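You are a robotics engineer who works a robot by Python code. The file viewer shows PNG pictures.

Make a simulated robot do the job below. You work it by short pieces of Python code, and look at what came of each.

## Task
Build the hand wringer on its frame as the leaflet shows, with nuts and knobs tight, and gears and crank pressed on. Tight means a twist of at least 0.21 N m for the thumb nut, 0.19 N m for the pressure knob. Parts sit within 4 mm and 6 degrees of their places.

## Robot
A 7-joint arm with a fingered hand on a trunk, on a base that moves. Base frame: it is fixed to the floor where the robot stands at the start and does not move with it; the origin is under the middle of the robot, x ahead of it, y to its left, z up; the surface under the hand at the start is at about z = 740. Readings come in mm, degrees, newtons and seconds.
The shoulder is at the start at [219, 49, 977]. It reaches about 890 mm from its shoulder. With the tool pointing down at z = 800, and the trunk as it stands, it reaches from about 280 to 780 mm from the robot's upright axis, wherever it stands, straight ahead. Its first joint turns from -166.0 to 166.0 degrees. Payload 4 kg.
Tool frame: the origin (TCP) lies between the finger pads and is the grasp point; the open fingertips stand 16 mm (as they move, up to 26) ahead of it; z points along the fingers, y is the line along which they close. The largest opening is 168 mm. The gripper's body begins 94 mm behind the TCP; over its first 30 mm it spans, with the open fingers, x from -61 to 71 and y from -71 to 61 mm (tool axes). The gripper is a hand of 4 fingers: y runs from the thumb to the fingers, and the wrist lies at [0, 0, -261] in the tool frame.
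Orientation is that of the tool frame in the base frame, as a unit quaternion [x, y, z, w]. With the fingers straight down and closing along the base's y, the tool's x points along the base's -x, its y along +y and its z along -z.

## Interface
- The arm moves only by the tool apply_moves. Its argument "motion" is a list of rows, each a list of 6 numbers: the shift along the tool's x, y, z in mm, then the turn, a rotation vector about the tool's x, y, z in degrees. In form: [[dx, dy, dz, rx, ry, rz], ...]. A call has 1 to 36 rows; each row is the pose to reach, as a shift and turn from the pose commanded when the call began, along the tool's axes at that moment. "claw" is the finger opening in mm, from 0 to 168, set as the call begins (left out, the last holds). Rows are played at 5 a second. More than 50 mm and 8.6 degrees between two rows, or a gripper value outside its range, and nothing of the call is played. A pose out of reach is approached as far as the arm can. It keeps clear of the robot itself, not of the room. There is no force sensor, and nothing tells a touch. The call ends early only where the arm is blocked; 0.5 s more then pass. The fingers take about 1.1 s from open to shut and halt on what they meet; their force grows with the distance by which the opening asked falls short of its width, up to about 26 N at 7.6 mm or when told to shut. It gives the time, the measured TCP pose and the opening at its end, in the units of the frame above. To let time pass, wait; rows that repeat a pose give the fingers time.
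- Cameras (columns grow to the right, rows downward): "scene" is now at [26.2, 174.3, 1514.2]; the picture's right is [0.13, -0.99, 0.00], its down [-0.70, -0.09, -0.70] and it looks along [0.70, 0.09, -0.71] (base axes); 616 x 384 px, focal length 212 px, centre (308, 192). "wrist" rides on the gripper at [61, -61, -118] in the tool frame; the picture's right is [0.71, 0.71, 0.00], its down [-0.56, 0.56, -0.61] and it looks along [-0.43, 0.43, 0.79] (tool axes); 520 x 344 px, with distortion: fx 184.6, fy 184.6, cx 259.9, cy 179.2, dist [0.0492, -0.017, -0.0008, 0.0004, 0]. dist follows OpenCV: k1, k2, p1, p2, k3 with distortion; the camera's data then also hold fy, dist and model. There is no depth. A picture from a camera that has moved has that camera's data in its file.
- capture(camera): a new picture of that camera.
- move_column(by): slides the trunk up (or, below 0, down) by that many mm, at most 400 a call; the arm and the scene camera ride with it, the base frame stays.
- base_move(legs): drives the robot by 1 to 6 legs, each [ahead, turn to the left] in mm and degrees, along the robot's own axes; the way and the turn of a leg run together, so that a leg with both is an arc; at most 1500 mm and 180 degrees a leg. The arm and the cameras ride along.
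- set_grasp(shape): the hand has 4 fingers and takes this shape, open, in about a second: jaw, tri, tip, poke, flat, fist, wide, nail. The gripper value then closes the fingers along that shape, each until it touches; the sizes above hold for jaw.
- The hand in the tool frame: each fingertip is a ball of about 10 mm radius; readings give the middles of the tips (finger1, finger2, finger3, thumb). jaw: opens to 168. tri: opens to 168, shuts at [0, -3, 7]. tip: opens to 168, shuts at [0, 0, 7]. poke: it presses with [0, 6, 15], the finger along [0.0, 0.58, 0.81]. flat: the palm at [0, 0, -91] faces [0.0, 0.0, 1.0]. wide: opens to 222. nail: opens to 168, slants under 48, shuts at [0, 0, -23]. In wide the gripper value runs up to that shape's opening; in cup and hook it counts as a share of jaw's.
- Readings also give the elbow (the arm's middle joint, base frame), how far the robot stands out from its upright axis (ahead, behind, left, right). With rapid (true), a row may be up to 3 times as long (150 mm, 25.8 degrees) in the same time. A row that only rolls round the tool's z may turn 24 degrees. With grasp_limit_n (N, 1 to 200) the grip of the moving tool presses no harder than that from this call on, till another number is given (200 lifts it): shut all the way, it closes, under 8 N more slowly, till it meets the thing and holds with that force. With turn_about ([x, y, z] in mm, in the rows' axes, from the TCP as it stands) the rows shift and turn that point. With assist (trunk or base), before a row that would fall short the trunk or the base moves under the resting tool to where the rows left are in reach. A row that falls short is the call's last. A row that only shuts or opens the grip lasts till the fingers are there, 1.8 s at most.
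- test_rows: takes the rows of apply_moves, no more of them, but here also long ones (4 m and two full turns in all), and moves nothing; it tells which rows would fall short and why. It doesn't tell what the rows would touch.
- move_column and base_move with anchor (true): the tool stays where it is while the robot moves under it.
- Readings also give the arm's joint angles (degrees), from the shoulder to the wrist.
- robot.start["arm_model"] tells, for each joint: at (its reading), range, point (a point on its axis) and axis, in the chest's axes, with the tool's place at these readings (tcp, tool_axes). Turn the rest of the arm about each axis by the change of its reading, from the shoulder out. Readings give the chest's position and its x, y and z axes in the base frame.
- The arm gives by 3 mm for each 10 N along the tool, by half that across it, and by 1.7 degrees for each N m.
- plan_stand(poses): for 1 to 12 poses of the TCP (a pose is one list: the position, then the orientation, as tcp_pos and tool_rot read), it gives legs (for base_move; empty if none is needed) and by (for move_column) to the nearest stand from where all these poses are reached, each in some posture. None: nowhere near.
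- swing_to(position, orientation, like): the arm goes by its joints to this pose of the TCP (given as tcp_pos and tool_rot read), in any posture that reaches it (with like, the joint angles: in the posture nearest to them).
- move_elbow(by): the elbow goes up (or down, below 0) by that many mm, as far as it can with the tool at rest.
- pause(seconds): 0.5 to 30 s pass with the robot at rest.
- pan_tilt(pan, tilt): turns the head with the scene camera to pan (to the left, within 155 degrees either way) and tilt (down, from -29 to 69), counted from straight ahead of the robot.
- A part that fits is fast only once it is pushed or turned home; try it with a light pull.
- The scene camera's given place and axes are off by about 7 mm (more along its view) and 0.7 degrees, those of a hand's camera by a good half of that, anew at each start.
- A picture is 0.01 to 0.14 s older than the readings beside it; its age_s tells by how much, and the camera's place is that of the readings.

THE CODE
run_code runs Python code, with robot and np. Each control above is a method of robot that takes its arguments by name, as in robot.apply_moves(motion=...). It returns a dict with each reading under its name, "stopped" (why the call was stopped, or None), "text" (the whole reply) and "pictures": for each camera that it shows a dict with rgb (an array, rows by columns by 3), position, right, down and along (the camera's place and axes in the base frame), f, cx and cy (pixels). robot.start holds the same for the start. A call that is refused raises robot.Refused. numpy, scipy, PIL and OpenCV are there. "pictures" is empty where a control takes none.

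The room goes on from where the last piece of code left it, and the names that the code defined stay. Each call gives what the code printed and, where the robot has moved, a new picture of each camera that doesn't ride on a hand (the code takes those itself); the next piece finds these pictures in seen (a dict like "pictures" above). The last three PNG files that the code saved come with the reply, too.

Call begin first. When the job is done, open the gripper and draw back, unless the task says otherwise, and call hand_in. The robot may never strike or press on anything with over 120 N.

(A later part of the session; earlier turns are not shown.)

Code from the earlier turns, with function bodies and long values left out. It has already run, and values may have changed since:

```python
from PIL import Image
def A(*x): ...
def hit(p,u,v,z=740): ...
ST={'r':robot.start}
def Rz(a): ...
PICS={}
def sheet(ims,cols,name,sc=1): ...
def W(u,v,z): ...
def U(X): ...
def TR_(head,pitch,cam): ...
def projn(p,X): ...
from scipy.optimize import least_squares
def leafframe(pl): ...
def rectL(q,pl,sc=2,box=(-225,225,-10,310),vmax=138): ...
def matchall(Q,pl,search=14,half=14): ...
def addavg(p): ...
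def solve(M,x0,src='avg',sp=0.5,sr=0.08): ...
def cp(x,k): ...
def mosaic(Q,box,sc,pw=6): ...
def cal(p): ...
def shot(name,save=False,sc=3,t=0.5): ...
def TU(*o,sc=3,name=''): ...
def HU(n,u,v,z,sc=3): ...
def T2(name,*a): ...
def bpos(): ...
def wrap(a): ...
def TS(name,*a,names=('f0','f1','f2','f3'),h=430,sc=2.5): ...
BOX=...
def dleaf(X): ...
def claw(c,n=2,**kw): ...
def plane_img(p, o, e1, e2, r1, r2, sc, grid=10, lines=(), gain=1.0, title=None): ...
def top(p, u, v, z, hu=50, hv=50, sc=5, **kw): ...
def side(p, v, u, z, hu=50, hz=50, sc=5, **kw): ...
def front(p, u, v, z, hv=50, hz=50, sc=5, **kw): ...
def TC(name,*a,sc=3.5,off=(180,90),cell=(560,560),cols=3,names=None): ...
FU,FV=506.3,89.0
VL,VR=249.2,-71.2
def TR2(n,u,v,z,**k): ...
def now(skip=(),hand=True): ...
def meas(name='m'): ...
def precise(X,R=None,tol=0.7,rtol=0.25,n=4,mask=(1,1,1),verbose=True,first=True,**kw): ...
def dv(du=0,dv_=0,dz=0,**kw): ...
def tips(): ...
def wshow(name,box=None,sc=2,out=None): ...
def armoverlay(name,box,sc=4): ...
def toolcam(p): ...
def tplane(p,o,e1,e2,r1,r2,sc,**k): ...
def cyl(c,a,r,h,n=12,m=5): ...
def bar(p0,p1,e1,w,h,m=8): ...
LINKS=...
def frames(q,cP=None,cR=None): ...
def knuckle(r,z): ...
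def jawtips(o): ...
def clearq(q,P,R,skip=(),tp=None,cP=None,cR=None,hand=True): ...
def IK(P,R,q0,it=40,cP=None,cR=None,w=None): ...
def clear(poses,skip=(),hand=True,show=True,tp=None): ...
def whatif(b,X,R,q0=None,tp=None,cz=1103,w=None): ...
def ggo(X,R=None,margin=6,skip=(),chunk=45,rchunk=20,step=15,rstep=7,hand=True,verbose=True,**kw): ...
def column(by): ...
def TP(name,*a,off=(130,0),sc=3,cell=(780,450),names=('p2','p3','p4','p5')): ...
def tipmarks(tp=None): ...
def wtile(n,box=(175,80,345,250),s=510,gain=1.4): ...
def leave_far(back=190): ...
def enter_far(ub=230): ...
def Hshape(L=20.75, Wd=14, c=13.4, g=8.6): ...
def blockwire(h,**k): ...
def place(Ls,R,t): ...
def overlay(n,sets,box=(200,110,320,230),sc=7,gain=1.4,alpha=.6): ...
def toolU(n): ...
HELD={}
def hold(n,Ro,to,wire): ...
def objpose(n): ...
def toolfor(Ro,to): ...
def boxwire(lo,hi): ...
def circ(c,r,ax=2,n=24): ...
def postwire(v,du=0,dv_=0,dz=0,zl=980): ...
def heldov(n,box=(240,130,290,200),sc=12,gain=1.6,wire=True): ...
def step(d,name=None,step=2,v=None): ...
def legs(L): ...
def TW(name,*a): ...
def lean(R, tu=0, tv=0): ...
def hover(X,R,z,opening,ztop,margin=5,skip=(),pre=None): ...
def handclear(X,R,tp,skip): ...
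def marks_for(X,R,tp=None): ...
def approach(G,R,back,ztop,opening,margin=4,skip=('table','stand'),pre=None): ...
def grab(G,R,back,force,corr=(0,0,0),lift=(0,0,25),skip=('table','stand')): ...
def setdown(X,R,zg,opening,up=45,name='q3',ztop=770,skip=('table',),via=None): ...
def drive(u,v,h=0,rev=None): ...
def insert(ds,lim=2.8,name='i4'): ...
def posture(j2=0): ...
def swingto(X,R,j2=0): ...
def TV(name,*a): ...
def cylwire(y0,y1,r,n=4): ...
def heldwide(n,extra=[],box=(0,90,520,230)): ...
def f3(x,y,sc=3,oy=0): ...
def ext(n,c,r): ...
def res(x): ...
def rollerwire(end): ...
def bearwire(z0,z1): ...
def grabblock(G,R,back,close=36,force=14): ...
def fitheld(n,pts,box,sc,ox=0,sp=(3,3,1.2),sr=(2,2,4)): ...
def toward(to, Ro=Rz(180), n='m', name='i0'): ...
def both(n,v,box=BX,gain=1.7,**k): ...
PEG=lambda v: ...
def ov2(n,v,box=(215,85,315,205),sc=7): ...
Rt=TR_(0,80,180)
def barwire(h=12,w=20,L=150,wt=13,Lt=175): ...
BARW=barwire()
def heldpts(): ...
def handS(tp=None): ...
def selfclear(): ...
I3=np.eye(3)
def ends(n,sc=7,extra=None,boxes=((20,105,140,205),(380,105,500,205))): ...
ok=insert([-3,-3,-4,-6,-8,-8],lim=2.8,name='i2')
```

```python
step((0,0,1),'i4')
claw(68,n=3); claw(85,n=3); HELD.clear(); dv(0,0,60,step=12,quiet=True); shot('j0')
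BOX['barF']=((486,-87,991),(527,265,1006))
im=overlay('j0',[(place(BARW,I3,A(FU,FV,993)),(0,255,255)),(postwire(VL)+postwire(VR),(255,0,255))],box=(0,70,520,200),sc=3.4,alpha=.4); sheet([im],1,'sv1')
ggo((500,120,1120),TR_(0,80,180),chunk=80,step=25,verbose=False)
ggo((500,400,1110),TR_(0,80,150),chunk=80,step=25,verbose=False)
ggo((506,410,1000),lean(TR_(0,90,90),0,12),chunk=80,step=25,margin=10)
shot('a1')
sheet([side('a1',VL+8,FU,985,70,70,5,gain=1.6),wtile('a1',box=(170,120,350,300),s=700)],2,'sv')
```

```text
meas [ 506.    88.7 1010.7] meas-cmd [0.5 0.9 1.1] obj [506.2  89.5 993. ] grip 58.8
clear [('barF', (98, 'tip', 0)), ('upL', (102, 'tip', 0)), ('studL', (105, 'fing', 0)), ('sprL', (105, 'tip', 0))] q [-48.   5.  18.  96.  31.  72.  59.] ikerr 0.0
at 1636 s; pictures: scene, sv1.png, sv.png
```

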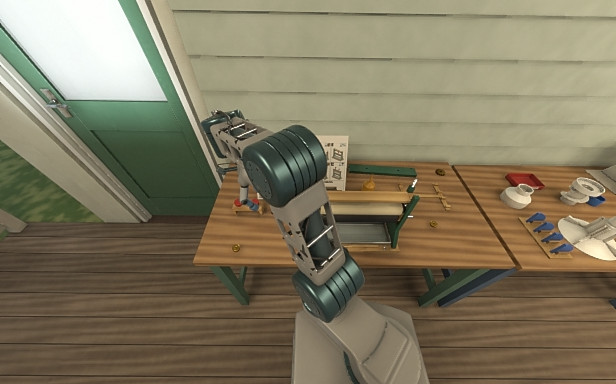

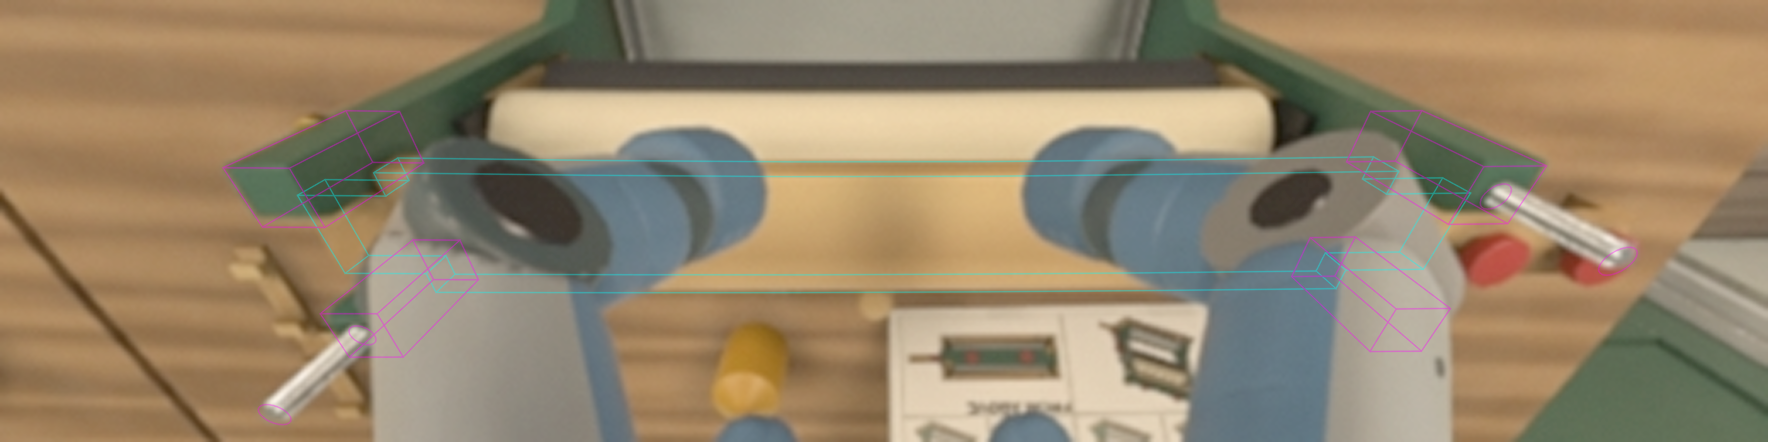

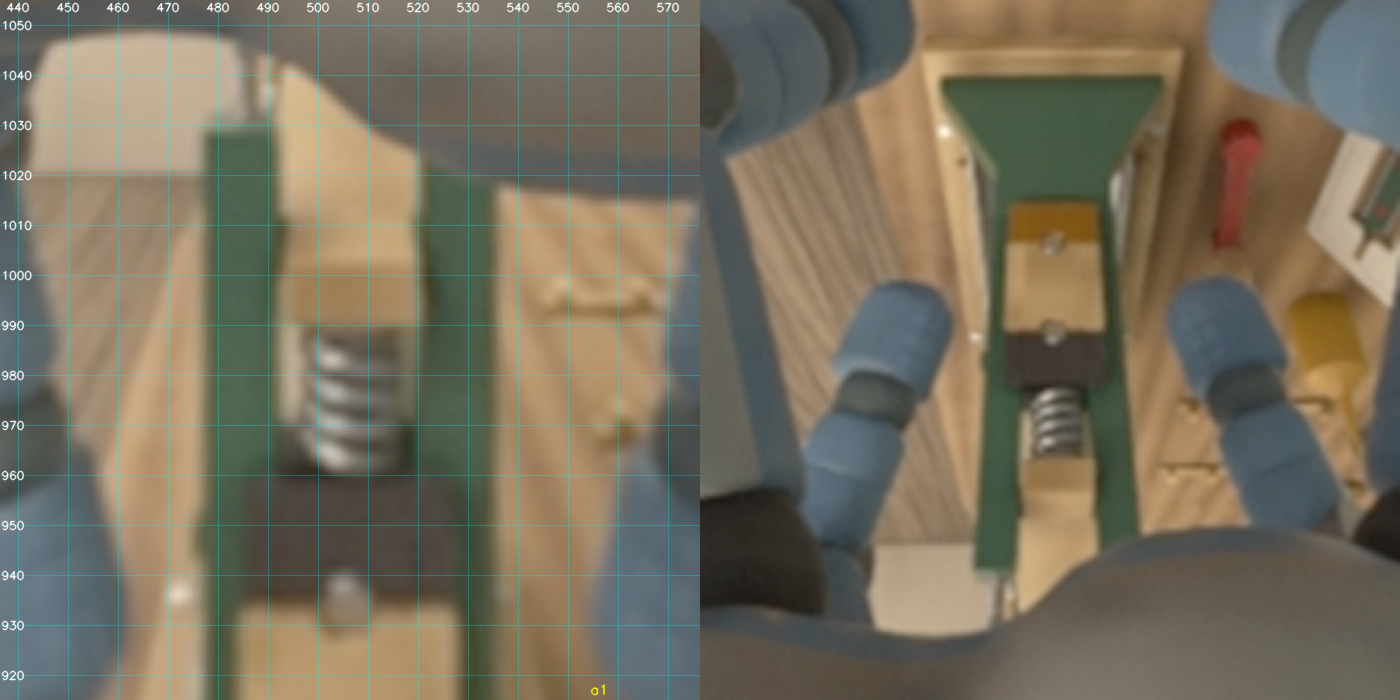

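```python
tp=jawtips(110)
for b in[(160,-135,0),(190,-200,0),(200,-230,0),(220,-250,0),(180,-250,0)]:
    for z in(762,900): whatif(b,(912,-128,z),TR_(-4,90,180),tp=tp,cz=1103)
print(ST['r']['chest position'],ST['r']['trunk travel left (down, up)'])
print([ (n,np.round(pts.min(0)),np.round(pts.max(0))) for i,n,pts in LINKS])
```

```text
(160, -135, 0) (912, -128, 762) [  2.  -4.  74.  47.   0.  59. -40.] e 0.1 [('studR', (19, 'upper')), ('wall', (23, 'fing')), ('upR', (39, 'upper')), ('rack', (46, 'tip'))]
(160, -135, 0) (912, -128, 900) [  3.  -4.  58.  49.  -0.  73. -39.] e 0.2 [('wall', (23, 'fing')), ('upR', (45, 'link1')), ('studR', (45, 'upper')), ('stackR', (51, 'link1'))]
(190, -200, 0) (912, -128, 762) [ -3.  -4.  66.  62.   0.  51. -34.] e 0.0 [('wall', (23, 'fing')), ('rack', (46, 'tip')), ('shaft1', (50, 'link1')), ('upR', (55, 'shoulder'))]
(190, -200, 0) (912, -128, 900) [ -3.  -4.  50.  64.   0.  66. -34.] e 0.0 [('wall', (23, 'fing')), ('shaft1', (51, 'link1')), ('upR', (56, 'shoulder')), ('shaft2', (58, 'link1'))]
(200, -230, 0) (912, -128, 762) [ -6.  -4.  65.  66.   0.  49. -31.] e 0.2 [('wall', (23, 'fing')), ('rack', (46, 'tip')), ('shaft1', (59, 'link1')), ('footR', (61, 'chest'))]
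(200, -230, 0) (912, -128, 900) [ -6.  -4.  48.  67.  -0.  65. -31.] e 0.2 [('wall', (23, 'fing')), ('shaft1', (60, 'link1')), ('footR', (61, 'chest')), ('upR', (69, 'shoulder'))]
(220, -250, 0) (912, -128, 762) [ -8.  -4.  61.  73.   0.  46. -29.] e 0.2 [('wall', (23, 'fing')), ('footR', (40, 'chest')), ('rack', (46, 'tip')), ('base', (63, 'chest'))]
(220, -250, 0) (912, -128, 900) [ -8.  -4.  44.  74.   0.  62. -29.] e 0.1 [('wall', (23, 'fing')), ('footR', (40, 'chest')), ('base', (63, 'chest')), ('shaft1', (64, 'link1'))]
(180, -250, 0) (912, -128, 762) [ -8.  -3.  71.  53.   0.  56. -30.] e 0.0 [('wall', (23, 'fing')), ('rack', (46, 'tip')), ('oil', (77, 'cam')), ('studR', (78, 'upper'))]
(180, -250, 0) (912, -128, 900) [ -8.  -4.  55.  55.   0.  70. -30.] e 0.0 [('wall', (23, 'fing')), ('footR', (80, 'chest')), ('shaft1', (83, 'link1')), ('base', (89, 'chest'))]
[0.4, 114.1, 1092.8] [-577.0, 13.0]
[('chest', array([-150., -175., -285.]), array([ 180.,  175., -165.])), ('link1', array([ -20.,  -80., -205.]), array([283., 114., -68.])), ('shoulder', array([149., -24., -63.]), array([288., 123.,  64.])), ('upper', array([164., -22.,  -5.]), array([313., 125., 325.])), ('fore', array([262.,  15., 250.]), array([495., 111., 357.])), ('j6', array([491.,  28., 270.]), array([569., 128., 340.]))]
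at 1636 s; pictures: none, as the robot has not moved
```

```python
ggo((490,400,1120),TR_(0,80,130),chunk=80,step=25,verbose=False)
u0,v0,h0=bpos()
swingto((u0+440,v0,1125),Rt)
drive(30,-250,0,rev=False)
legs([[155,0]]); now()
```

```text
like [ -1.   0. -34. 121.   1.  83. -45.] 0.0 clear 45
t 1640.5 tcp [ 422.5  220.7 1125.4] err [-1.  -1.2  0.4] rot err 0.1 grip 84.6 J [0.3, -0.9, -34.5, 121.3, -0.4, 83.2, -44.2] 
t 1651.5 tcp [ 520.1 -133.  1124.2] err [-0.1  0.2  0. ] rot err 0.1 grip 84.6 J [-0.4, -0.2, -34.3, 121.3, 0.1, 83.0, -44.6] 
stand [  37.9 -251.8   -1.2]
base [97.7, -235.2, 12.8] -> [203.9, -209.7, 13.1] stopped in leg 1: the robot was blocked (the scanner: something stands in the base's way); the commanded pose is now the measured one stands out [500.0, 258.0, 267.0, 267.0]
t 1657.6 tcp [ 629.2 -108.  1124.3] err [0. 0. 0.] rot err 0.0 grip 84.6 J [-0.4, -0.3, -34.3, 121.3, 0.1, 83.0, -44.5] 
stand [ 147.1 -252.8   -0.9]
clear [('table', (90, 'chest', 0)), ('footR', (111, 'chest', 0)), ('base', (111, 'chest', 0)), ('upR', (125, 'shoulder', 0))] q [ -0.  -1. -34. 121.  -0.  83. -44.] ikerr 0.1
at 1658 s; pictures: scene
```

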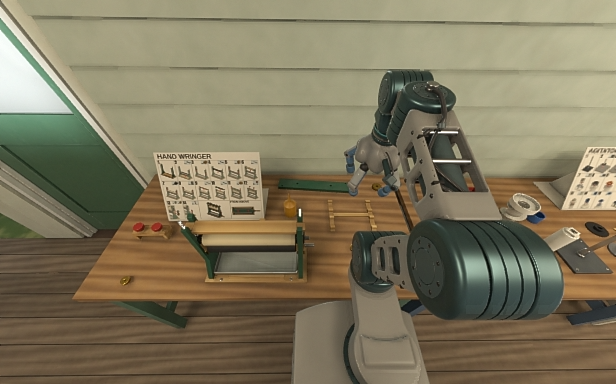

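```python
p=seen['scene']
Image.fromarray(p['rgb'][250:384,330:520]).resize((950,670),Image.BICUBIC).save('sv.png')
for uv,z in(((416,320),0),((405,302),300),((410,312),100),((183,325),0)): print(U(hit(p,*uv,z)))
for b in[(190,-175,0),(195,-185,0)]:
    for z in(762,900): whatif(b,(912,-128,z),TR_(-4,90,180),tp=tp,cz=1103)
```

```text
[ 457.8 -781.     0. ]
[ 487.7 -617.8  300. ]
[ 482.1 -715.   100. ]
[454.8 689.    0. ]
(190, -175, 0) (912, -128, 762) [ -1.  -4.  66.  64.   0.  50. -36.] e 0.3 [('wall', (23, 'fing')), ('shaft1', (42, 'link1')), ('upR', (43, 'shoulder')), ('studR', (43, 'upper'))]
(190, -175, 0) (912, -128, 900) [ -1.  -5.  49.  65.   0.  66. -36.] e 0.0 [('wall', (23, 'fing')), ('shaft1', (42, 'link1')), ('upR', (43, 'shoulder')), ('shaft2', (45, 'link1'))]
(195, -185, 0) (912, -128, 762) [ -2.  -4.  65.  66.   0.  49. -35.] e 0.2 [('wall', (23, 'fing')), ('shaft1', (41, 'link1')), ('upR', (45, 'shoulder')), ('rack', (46, 'tip'))]
(195, -185, 0) (912, -128, 900) [ -2.  -5.  48.  67.   0.  65. -35.] e 0.0 [('wall', (23, 'fing')), ('shaft1', (41, 'link1')), ('upR', (45, 'shoulder')), ('shaft2', (47, 'link1'))]
at 1658 s; pictures: sv.png
```

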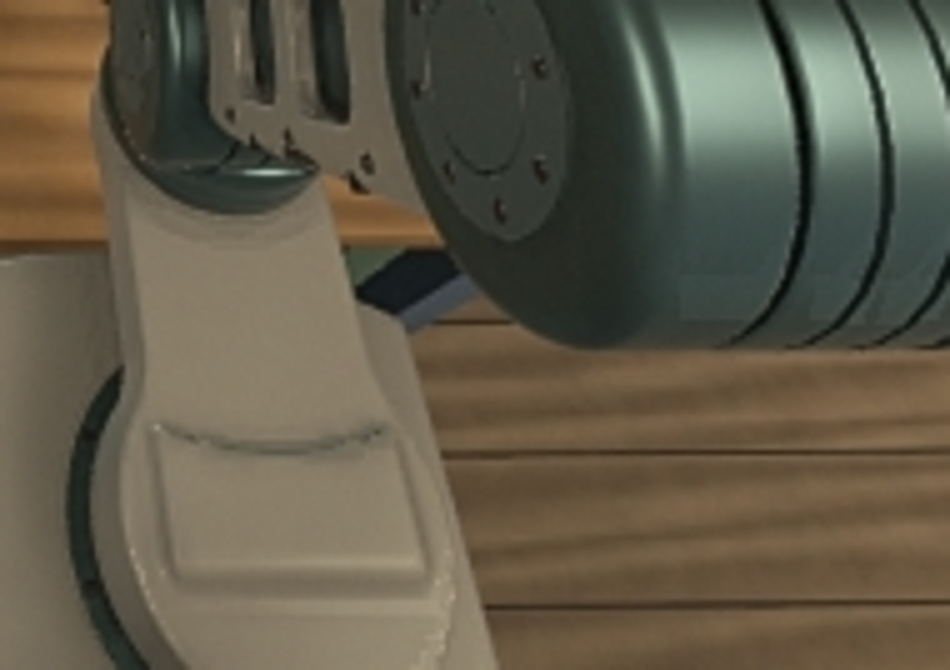

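```python
for z in(762,900): whatif(bpos(),(912,-128,z),TR_(-4,90,180),tp=tp,cz=1103)
claw(115)
ggo((760,-160,1020),TR_(0,88,180),chunk=80,step=25,margin=10); shot('b0')
ggo((850,-260,960),TR_(0,88,180),chunk=80,step=25,margin=10); shot('b1')
sheet([top(n,900,-200,759,90,320,2.6,grid=20,gain=1.5) for n in('b0','b1')],1,'sv')
```

```text
(np.float64(147.11227708042537), np.float64(-252.7988883128487), -0.9000000000000004) (912, -128, 762) [-11.  -0.  91.  15.   0.  74. -31.] e 1.9 [('wall', (23, 'fing')), ('rack', (46, 'tip')), ('upR', (51, 'upper')), ('studR', (53, 'upper'))]
(np.float64(147.11227708042537), np.float64(-252.7988883128487), -0.9000000000000004) (912, -128, 900) [-10.  -1.  73.  21.   0.  86. -31.] e 0.3 [('wall', (23, 'fing')), ('studR', (72, 'upper')), ('upR', (86, 'upper')), ('oil', (94, 'tip'))]
clear [('table', (90, 'chest', 0)), ('upR', (103, 'shoulder', 0)), ('shaft1', (108, 'link1', 0)), ('footR', (111, 'chest', 0))] q [-10.  -2.  15.  94.   2.  69. -36.] ikerr 0.0
clear [('wall', (89, 'fing', 0)), ('table', (90, 'chest', 0)), ('footR', (111, 'chest', 0)), ('base', (111, 'chest', 0))] q [ -1.   1.  37.  72.   1.  69. -47.] ikerr 0.0
at 1666 s; pictures: scene, sv.png
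```

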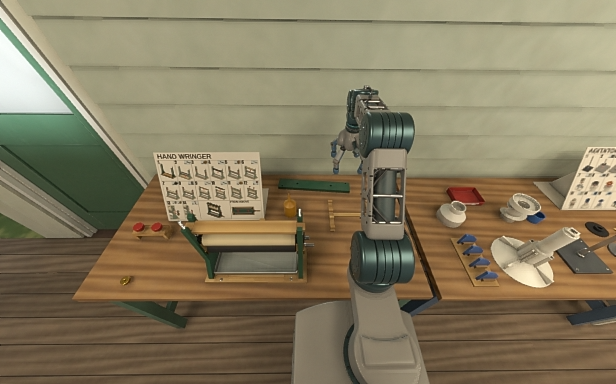

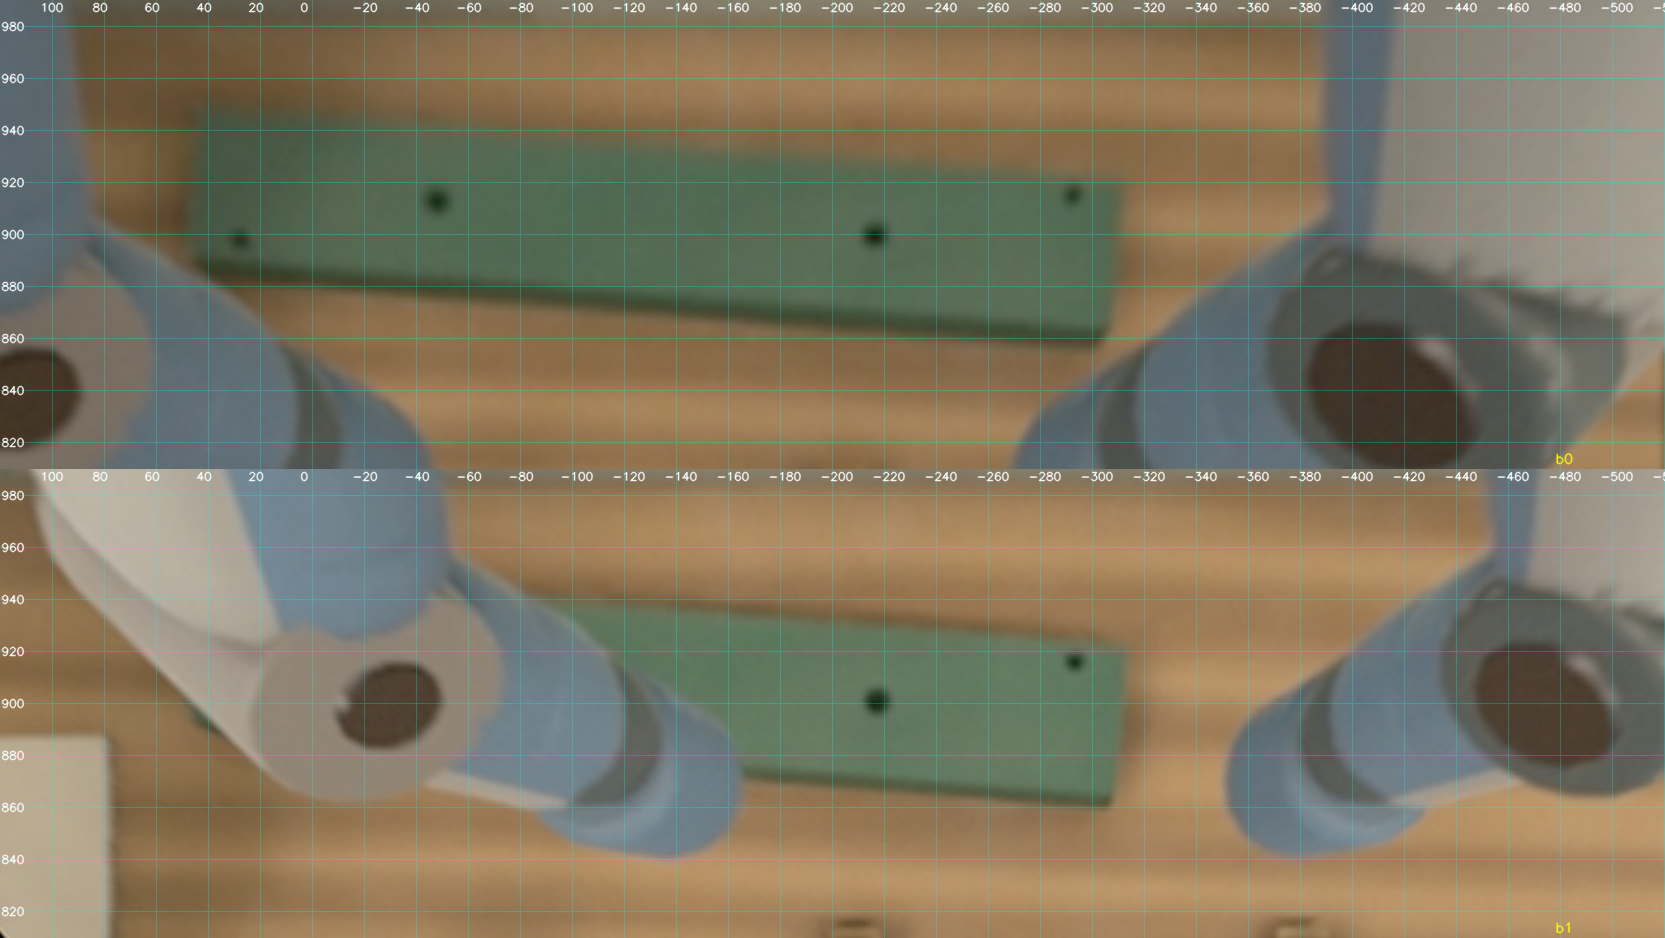

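```python
ggo((840,-420,900),TR_(-10,80,180),chunk=80,step=25,margin=10); shot('g0')
ggo((850,-440,830),TR_(-10,75,180),chunk=80,step=25,margin=10); shot('g1')
sheet([top(n,893,-460,750,50,50,7,gain=1.4) for n in('g0','g1')],2,'sv'); wshow('g1')
```

```text
clear [('table', (90, 'chest', 0)), ('wall', (101, 'fing', 0)), ('footR', (111, 'chest', 0)), ('base', (111, 'chest', 0))] q [  9.   8.  36.  87.  -2.  46. -51.] ikerr 0.0
clear [('rack', (44, 'tip', 0)), ('table', (61, 'tip', 0)), ('wall', (94, 'tip', 0)), ('footR', (111, 'chest', 0))] q [ 10.   9.  44.  90.  -3.  31. -53.] ikerr 0.0
at 1671 s; pictures: scene, sv.png, g1.png
```

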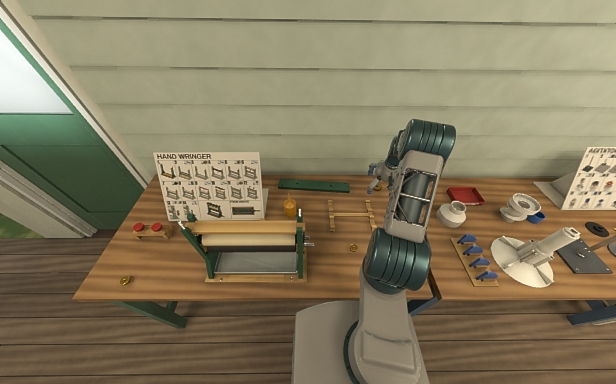

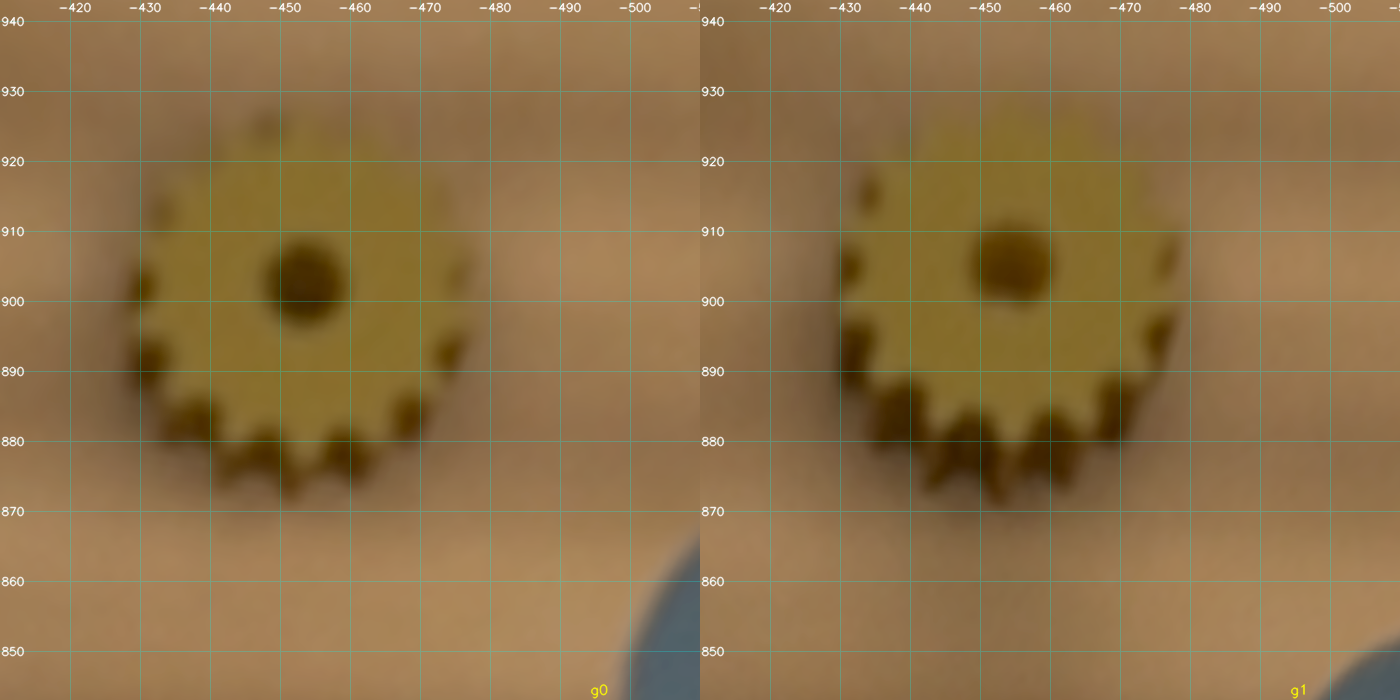

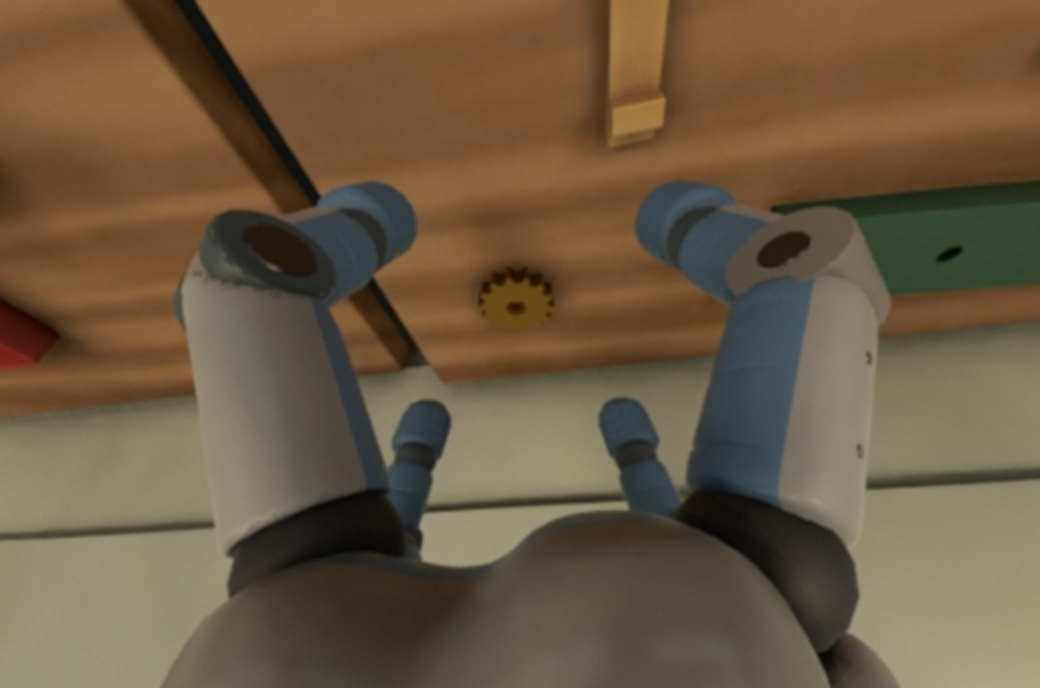

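```python
BOX['gearB']=((874,-481,740),(928,-427,753))
ggo((760,-360,1000),TR_(-5,80,180),chunk=80,step=25,margin=10,verbose=False)
u0,v0,h0=bpos()
swingto((u0+440,v0,1125),Rt)
legs([[-125,0]])
drive(25,-172,0,rev=False)
legs([[165,0]]); now()
```

```text
like [ -1.   0. -34. 121.   1.  83. -45.] 0.0 clear 90
t 1676.5 tcp [ 631.  -104.4 1124.7] err [ 0.2 -1.2 -0.3] rot err 0.2 grip 116.0 J [-1.7, 1.2, -33.6, 120.7, -0.1, 82.8, -45.3] 
base [203.9, -209.6, 13.1] -> [85.7, -238.0, 13.1] None stands out [506.0, 260.0, 267.0, 267.0]
t 1678.4 tcp [ 509.5 -131.3 1124.1] err [ 0.1  0.  -0.4] rot err 0.0 grip 116.0 J [-1.6, 1.0, -33.6, 120.8, -0.3, 82.9, -45.1] 
stand [  25.8 -251.7   -0.9]
t 1689.6 tcp [ 488.   -52.8 1125.4] err [ 0.9 -0.7  0.6] rot err 0.0 grip 116.0 J [-1.2, 0.9, -33.8, 120.8, -0.5, 83.0, -45.0] 
stand [  21.7 -175.    -0.2]
base [63.4, -164.5, 13.8] -> [220.1, -123.2, 13.3] None stands out [504.0, 255.0, 267.0, 267.0]
t 1691.6 tcp [ 645.7  -13.2 1124.9] err [ 0.1  0.  -0.4] rot err 0.2 grip 116.0 J [-1.2, 0.9, -33.9, 120.8, -0.5, 83.2, -45.0] 
stand [ 183.5 -172.8   -0.7]
clear [('upR', (38, 'shoulder', 0)), ('shaft1', (44, 'link1', 0)), ('shaft2', (48, 'link1', 0)), ('stackR', (48, 'link1', 0))] q [ -2.   1. -34. 121.   0.  83. -45.] ikerr 0.1
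at 1692 s; pictures: scene
```

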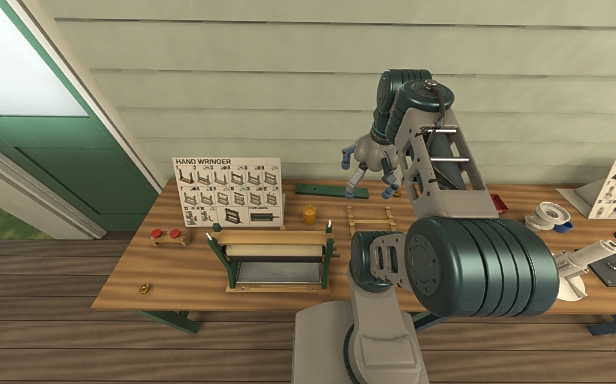

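```python
Rg=TR_(-4.4,90,180)
ggo((760,-165,1020),TR_(-2,86,180),chunk=50,step=20,margin=20)
ggo((880,-140,930),Rg,chunk=50,step=20,margin=15); shot('b2')
ggo((905,-133,850),Rg,chunk=50,step=20,margin=12); shot('b3')
def beamwire(h=16,w=30,L=178,hs=(21.5,160.2),hm=84.5):
    return boxwire((-w,-L,0),(w,L,h))+[circ((-hs[0],hs[1],h),4),circ((hs[0],-hs[1],h),4),circ((0,hm,h),4.5),circ((0,-hm,h),4.5)]
BEAM=beamwire(); Ro=Rz(-4.4); to=A(907.5,-132.5,741)
sheet([overlay(n,[(place(BEAM,Ro,to),(0,255,255))],box=(40,60,480,190),sc=4,alpha=.4,gain=1.6) for n in('b2','b3')],1,'sv')
```

```text
clear [('upR', (38, 'shoulder', 0)), ('shaft1', (44, 'link1', 0)), ('barF', (46, 'link1', 0)), ('stackR', (47, 'link1', 0))] q [ -2.   1.   3. 109.   1.  64. -42.] ikerr 0.0
clear [('upR', (38, 'shoulder', 0)), ('shaft1', (41, 'link1', 0)), ('stackR', (44, 'link1', 0)), ('barF', (44, 'link1', 0))] q [ -4.   0.  39.  74.   0.  67. -37.] ikerr 0.0
clear [('wall', (32, 'fing', 0)), ('upR', (38, 'shoulder', 0)), ('shaft1', (40, 'link1', 0)), ('stackR', (43, 'link1', 0))] q [ -4.  -0.  52.  69.   0.  59. -37.] ikerr 0.0
at 1703 s; pictures: scene, sv.png
```

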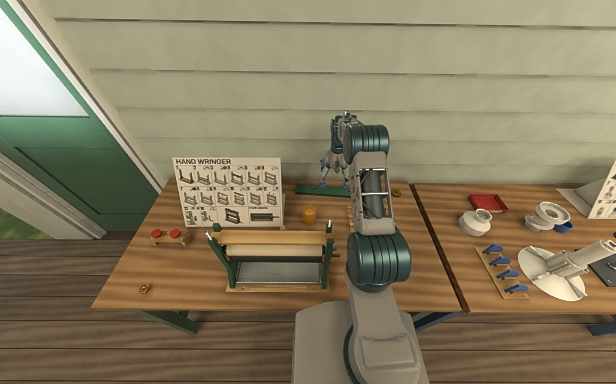

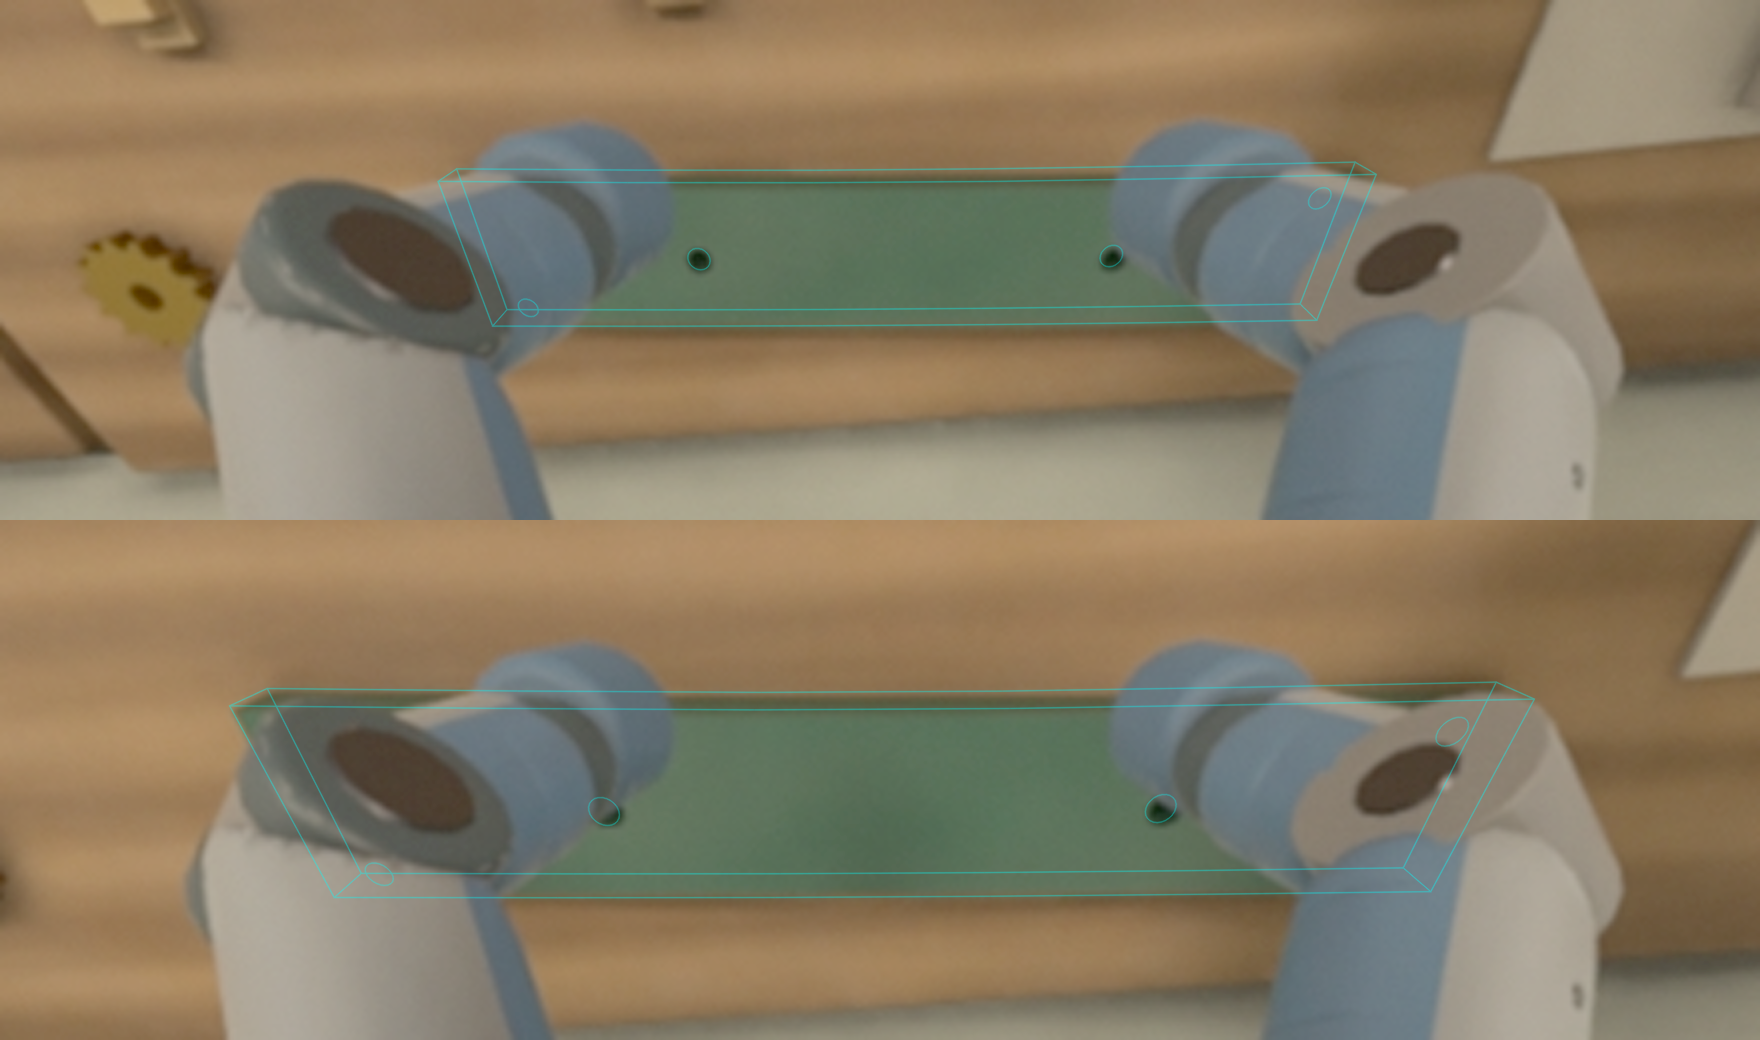

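```python
claw(10,n=6); shot('b4')
ggo((905,-133,800),Rg,chunk=50,step=20,margin=12,verbose=False); shot('b5')
ggo((900,-240,830),Rg,chunk=50,step=20,margin=12,verbose=False); shot('b6')
ggo((900,-133,930),Rg,chunk=50,step=20,margin=12); shot('b7')
def darkblob(n,X,rad=4):
    p=PICS[n]; uv=projn(p,W(*X)[None])[0]; g=p['rgb'][...,1].astype(float); x0,y0=uv
    if not(8<x0<512 and 8<y0<336): return None
    for it in range(4):
        ys,xs=np.mgrid[int(y0)-8:int(y0)+9,int(x0)-8:int(x0)+9]; d=np.hypot(xs-x0,ys-y0); I=g[ys,xs]
        bg=np.median(I[(d>rad)&(d<rad+1.5)]); w=np.clip(bg*0.9-I,0,None)*(d<=rad)
        if w.sum()<20: return None
        x0,y0=(w*xs).sum()/w.sum(),(w*ys).sum()/w.sum()
    return x0,y0,uv
H=[(-21.5,160.2),(0,84.5),(0,-84.5),(21.5,-160.2)]
ims=[]
for n in('b4','b5','b6','b7'):
    for h in H:
        X=to+Ro@A(h[0],h[1],15); uv=projn(PICS[n],W(*X)[None])[0]
        x,y=int(round(np.clip(uv[0],15,505))),int(round(np.clip(uv[1],15,329)))
        ims.append(overlay(n,[(place(beamwire(15),Ro,to),(0,255,255))],box=(x-15,y-12,x+15,y+12),sc=10,gain=1.8,alpha=.3))
sheet(ims,4,'sv')
```

```text
clear [('upR', (38, 'shoulder', 0)), ('shaft1', (42, 'link1', 0)), ('barF', (44, 'link1', 0)), ('stackR', (45, 'link1', 0))] q [ -3.  -1.  44.  66.   0.  70. -37.] ikerr 0.0
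at 1715 s; pictures: scene, sv.png
```

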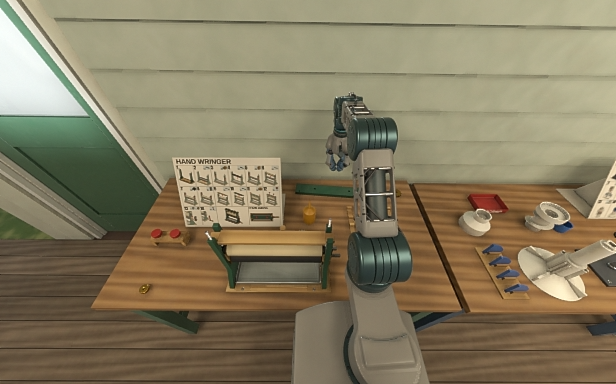

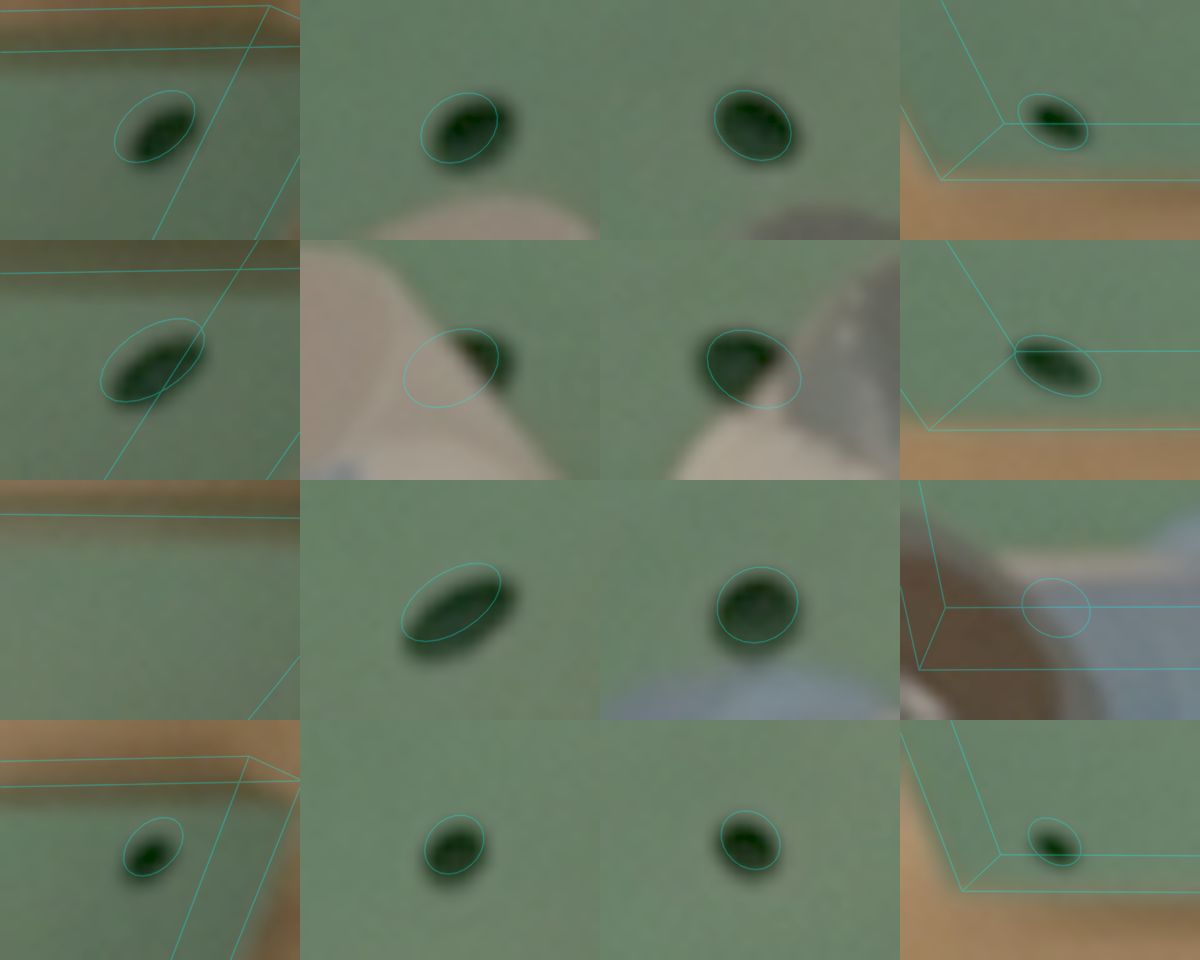

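```python
obs=[]
for n,ks in(('b4',(0,1,2,3)),('b5',(0,3)),('b6',(1,2)),('b7',(0,1,2,3)),('b2',(1,2)),('b0',(0,1,2,3)),('b1',(2,3))):
    for k in ks:
        b=darkblob(n,to+Ro@A(*H[k],15),rad=6 if n in('b5','b6') else 5 if n=='b4' else 4)
        if b: obs.append((n,k,A(b[0],b[1])))
def hp(x): return [A(x[0],x[1],x[3])+Rz(x[2])@A(a,b,0) for a,b in((-x[4],x[5]),(0,x[6]),(0,-x[6]),(x[4],-x[5]))]
def fr(x):
    Xs=hp(x); return np.concatenate([projn(PICS[n],W(*Xs[k])[None])[0]-uv for n,k,uv in obs])
s=least_squares(fr,[907.5,-132.5,-4.4,756,21.5,160.2,84.5]); print(s.x.round(2).tolist(),np.sqrt(np.mean(s.fun**2)))
for (n,k,uv),e in zip(obs,s.fun.reshape(-1,2)): print(n,k,e.round(2).tolist())
xb=s.x
```

```text
[908.38, -132.0, -4.56, 756.03, 21.78, 160.78, 85.27] 0.7871883827621434
b4 0 [-0.32, -0.15]
b4 1 [-0.53, 0.26]
b4 2 [-0.42, 0.3]
b4 3 [-0.47, 0.34]
b5 0 [0.11, -0.2]
b5 3 [0.86, 0.5]
b6 1 [-0.41, -0.61]
b6 2 [-0.1, -0.44]
b7 0 [1.0, -0.69]
b7 1 [0.65, -0.39]
b7 2 [0.32, -0.43]
b7 3 [0.07, -0.34]
b2 1 [0.18, -0.59]
b2 2 [-0.03, -0.23]
b0 0 [-0.84, 4.26]
b0 1 [-0.04, 0.15]
b0 2 [-0.05, 0.09]
b0 3 [-0.16, 0.04]
b1 2 [-0.07, -0.16]
b1 3 [-0.24, -0.1]
at 1715 s; pictures: none, as the robot has not moved
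```

```python
obs=[o for o in obs if not(o[0]=='b0' and o[1]==0)]
s=least_squares(fr,xb); xb=s.x; print(xb.round(2).tolist(),np.sqrt(np.mean(s.fun**2)))
def beamwire(h=15,w=28.7,L=179,hs=(21.7,160.5),hm=85.2):
    return boxwire((-w,-L,0),(w,L,h))+[circ((-hs[0],hs[1],h),3.3),circ((hs[0],-hs[1],h),3.3),circ((0,hm,h),4.7),circ((0,-hm,h),4.7)]
BEAM=beamwire(); Ro=Rz(xb[2]); to=A(xb[0],xb[1],741)
Rg=TR_(xb[2],90,180); G=(xb[0],xb[1],759)
approach(G,Rg,35,756,112,margin=8,skip=('table','stand'))
im=overlay('m',[(place(BEAM,Ro,to),(0,255,255))],box=(0,60,520,230),sc=3.4,alpha=.4); sheet([im],1,'sv1')
```

```text
[908.29, -132.02, -4.58, 756.63, 21.49, 160.39, 85.1] 0.35826437043055176
at [ 909.2 -133.1  794.1] err [ 0.9 -1.1  0.1] rot [-0.02, -0.1, 0.11] iters 2 cmd off [ 0.3 -2.3  0.5]
clear [('wall', (26, 'fing', 0)), ('upR', (39, 'shoulder', 0)), ('studR', (42, 'upper', 0)), ('shaft1', (42, 'link1', 0))] q [ -3.  -1.  60.  66.   0.  54. -37.] ikerr 0.0
at 1722 s; pictures: scene, sv.png, sv1.png
```

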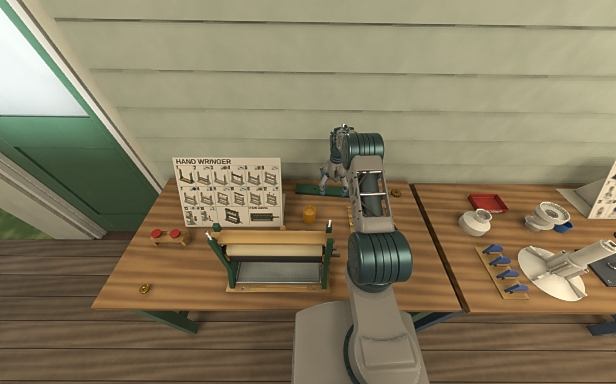

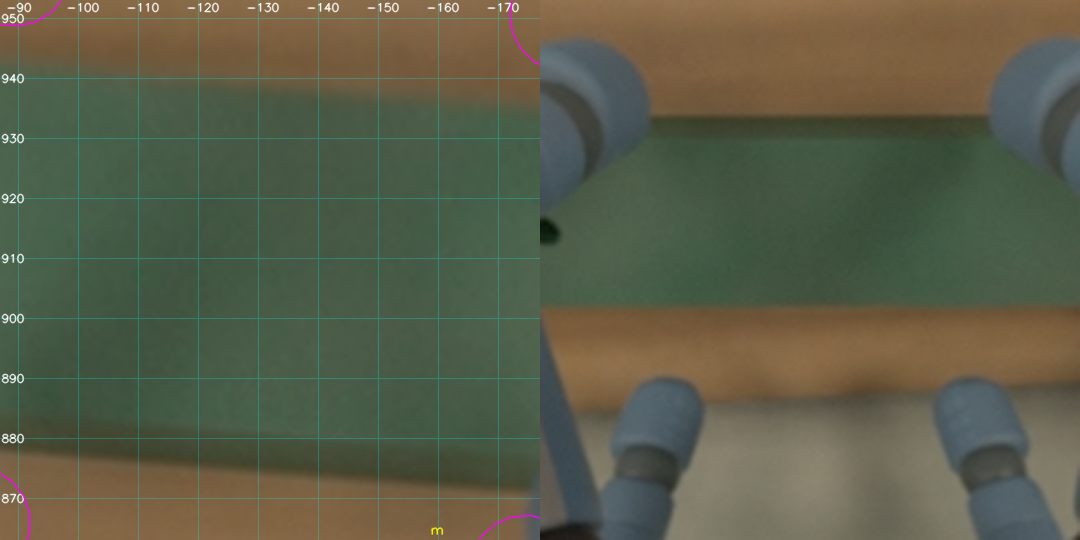

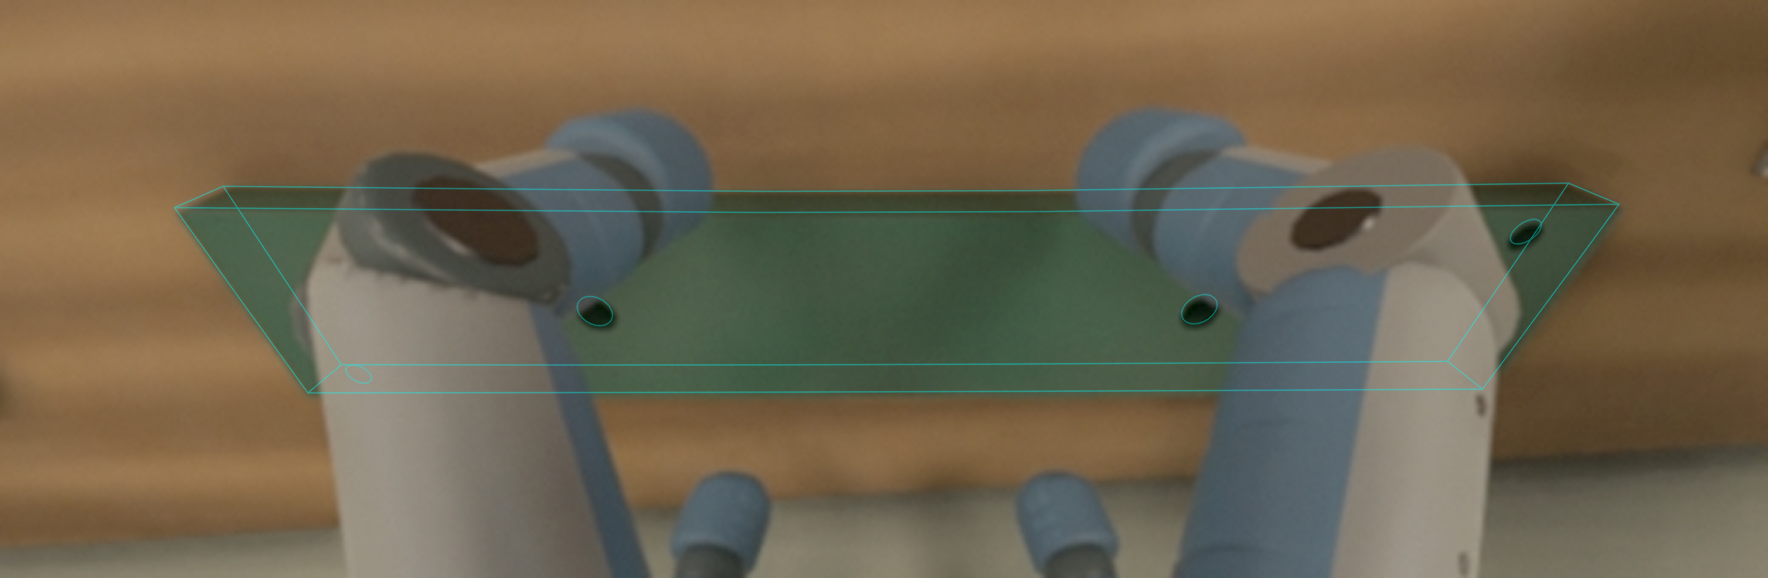

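```python
BEAM=beamwire(h=15.6,w=29,L=180)
G=(xb[0]+.3,xb[1],759.3)
dv(0,0,-29,step=7,quiet=True); precise(G,Rg,first=False,n=3,tol=0.6); shot('q0',t=0); print(tips())
r=claw(0,n=5,grasp_limit_n=20); print(r['grip_width'],r['fingertips']); meas('q1'); print(tips())
dv(0,0,25,step=5,quiet=True); meas('q2'); print(ST['r']['grip_width'],ST['r']['fingertips'])
hold('q1',Ro,(xb[0]+.3,xb[1],741),BEAM)
sheet([heldwide(n,box=(0,100,520,220)) for n in('q0','q1','q2')],1,'sv')
```

```text
at [ 908.7 -131.8  759.9] err [0.1 0.2 0.6] rot [-0.09, -0.05, 0.07] iters 2 cmd off [ 0.5 -0.5  0.7]
[[ 865.8  -82.8  752. ]
 [ 958.2  -89.5  752.6]
 [ 950.6 -181.6  751.8]
 [ 857.8 -174.9  752.3]]
82.7 [[50.0, 0.1, 6.6], [-0.5, 50.6, 5.3], [-50.0, 0.0, 6.5], [0.8, -50.7, 5.8]]
[[ 875.8  -95.7  753.4]
 [ 947.  -101.3  754.8]
 [ 940.7 -171.8  753.5]
 [ 869.1 -166.1  754.1]]
82.1 [[50.0, 0.1, 6.6], [-0.5, 50.6, 5.3], [-50.0, 0.0, 6.5], [0.8, -50.7, 5.8]]
q0 obj [ 908.7 -131.6  741.3] [-0.16, -0.02, -4.58]
q1 obj [ 908.6 -132.   741. ] [0.0, -0.0, -4.58]
q2 obj [ 911.  -132.9  765.8] [-0.18, 0.04, -4.59]
at 1731 s; pictures: scene, sv.png
```

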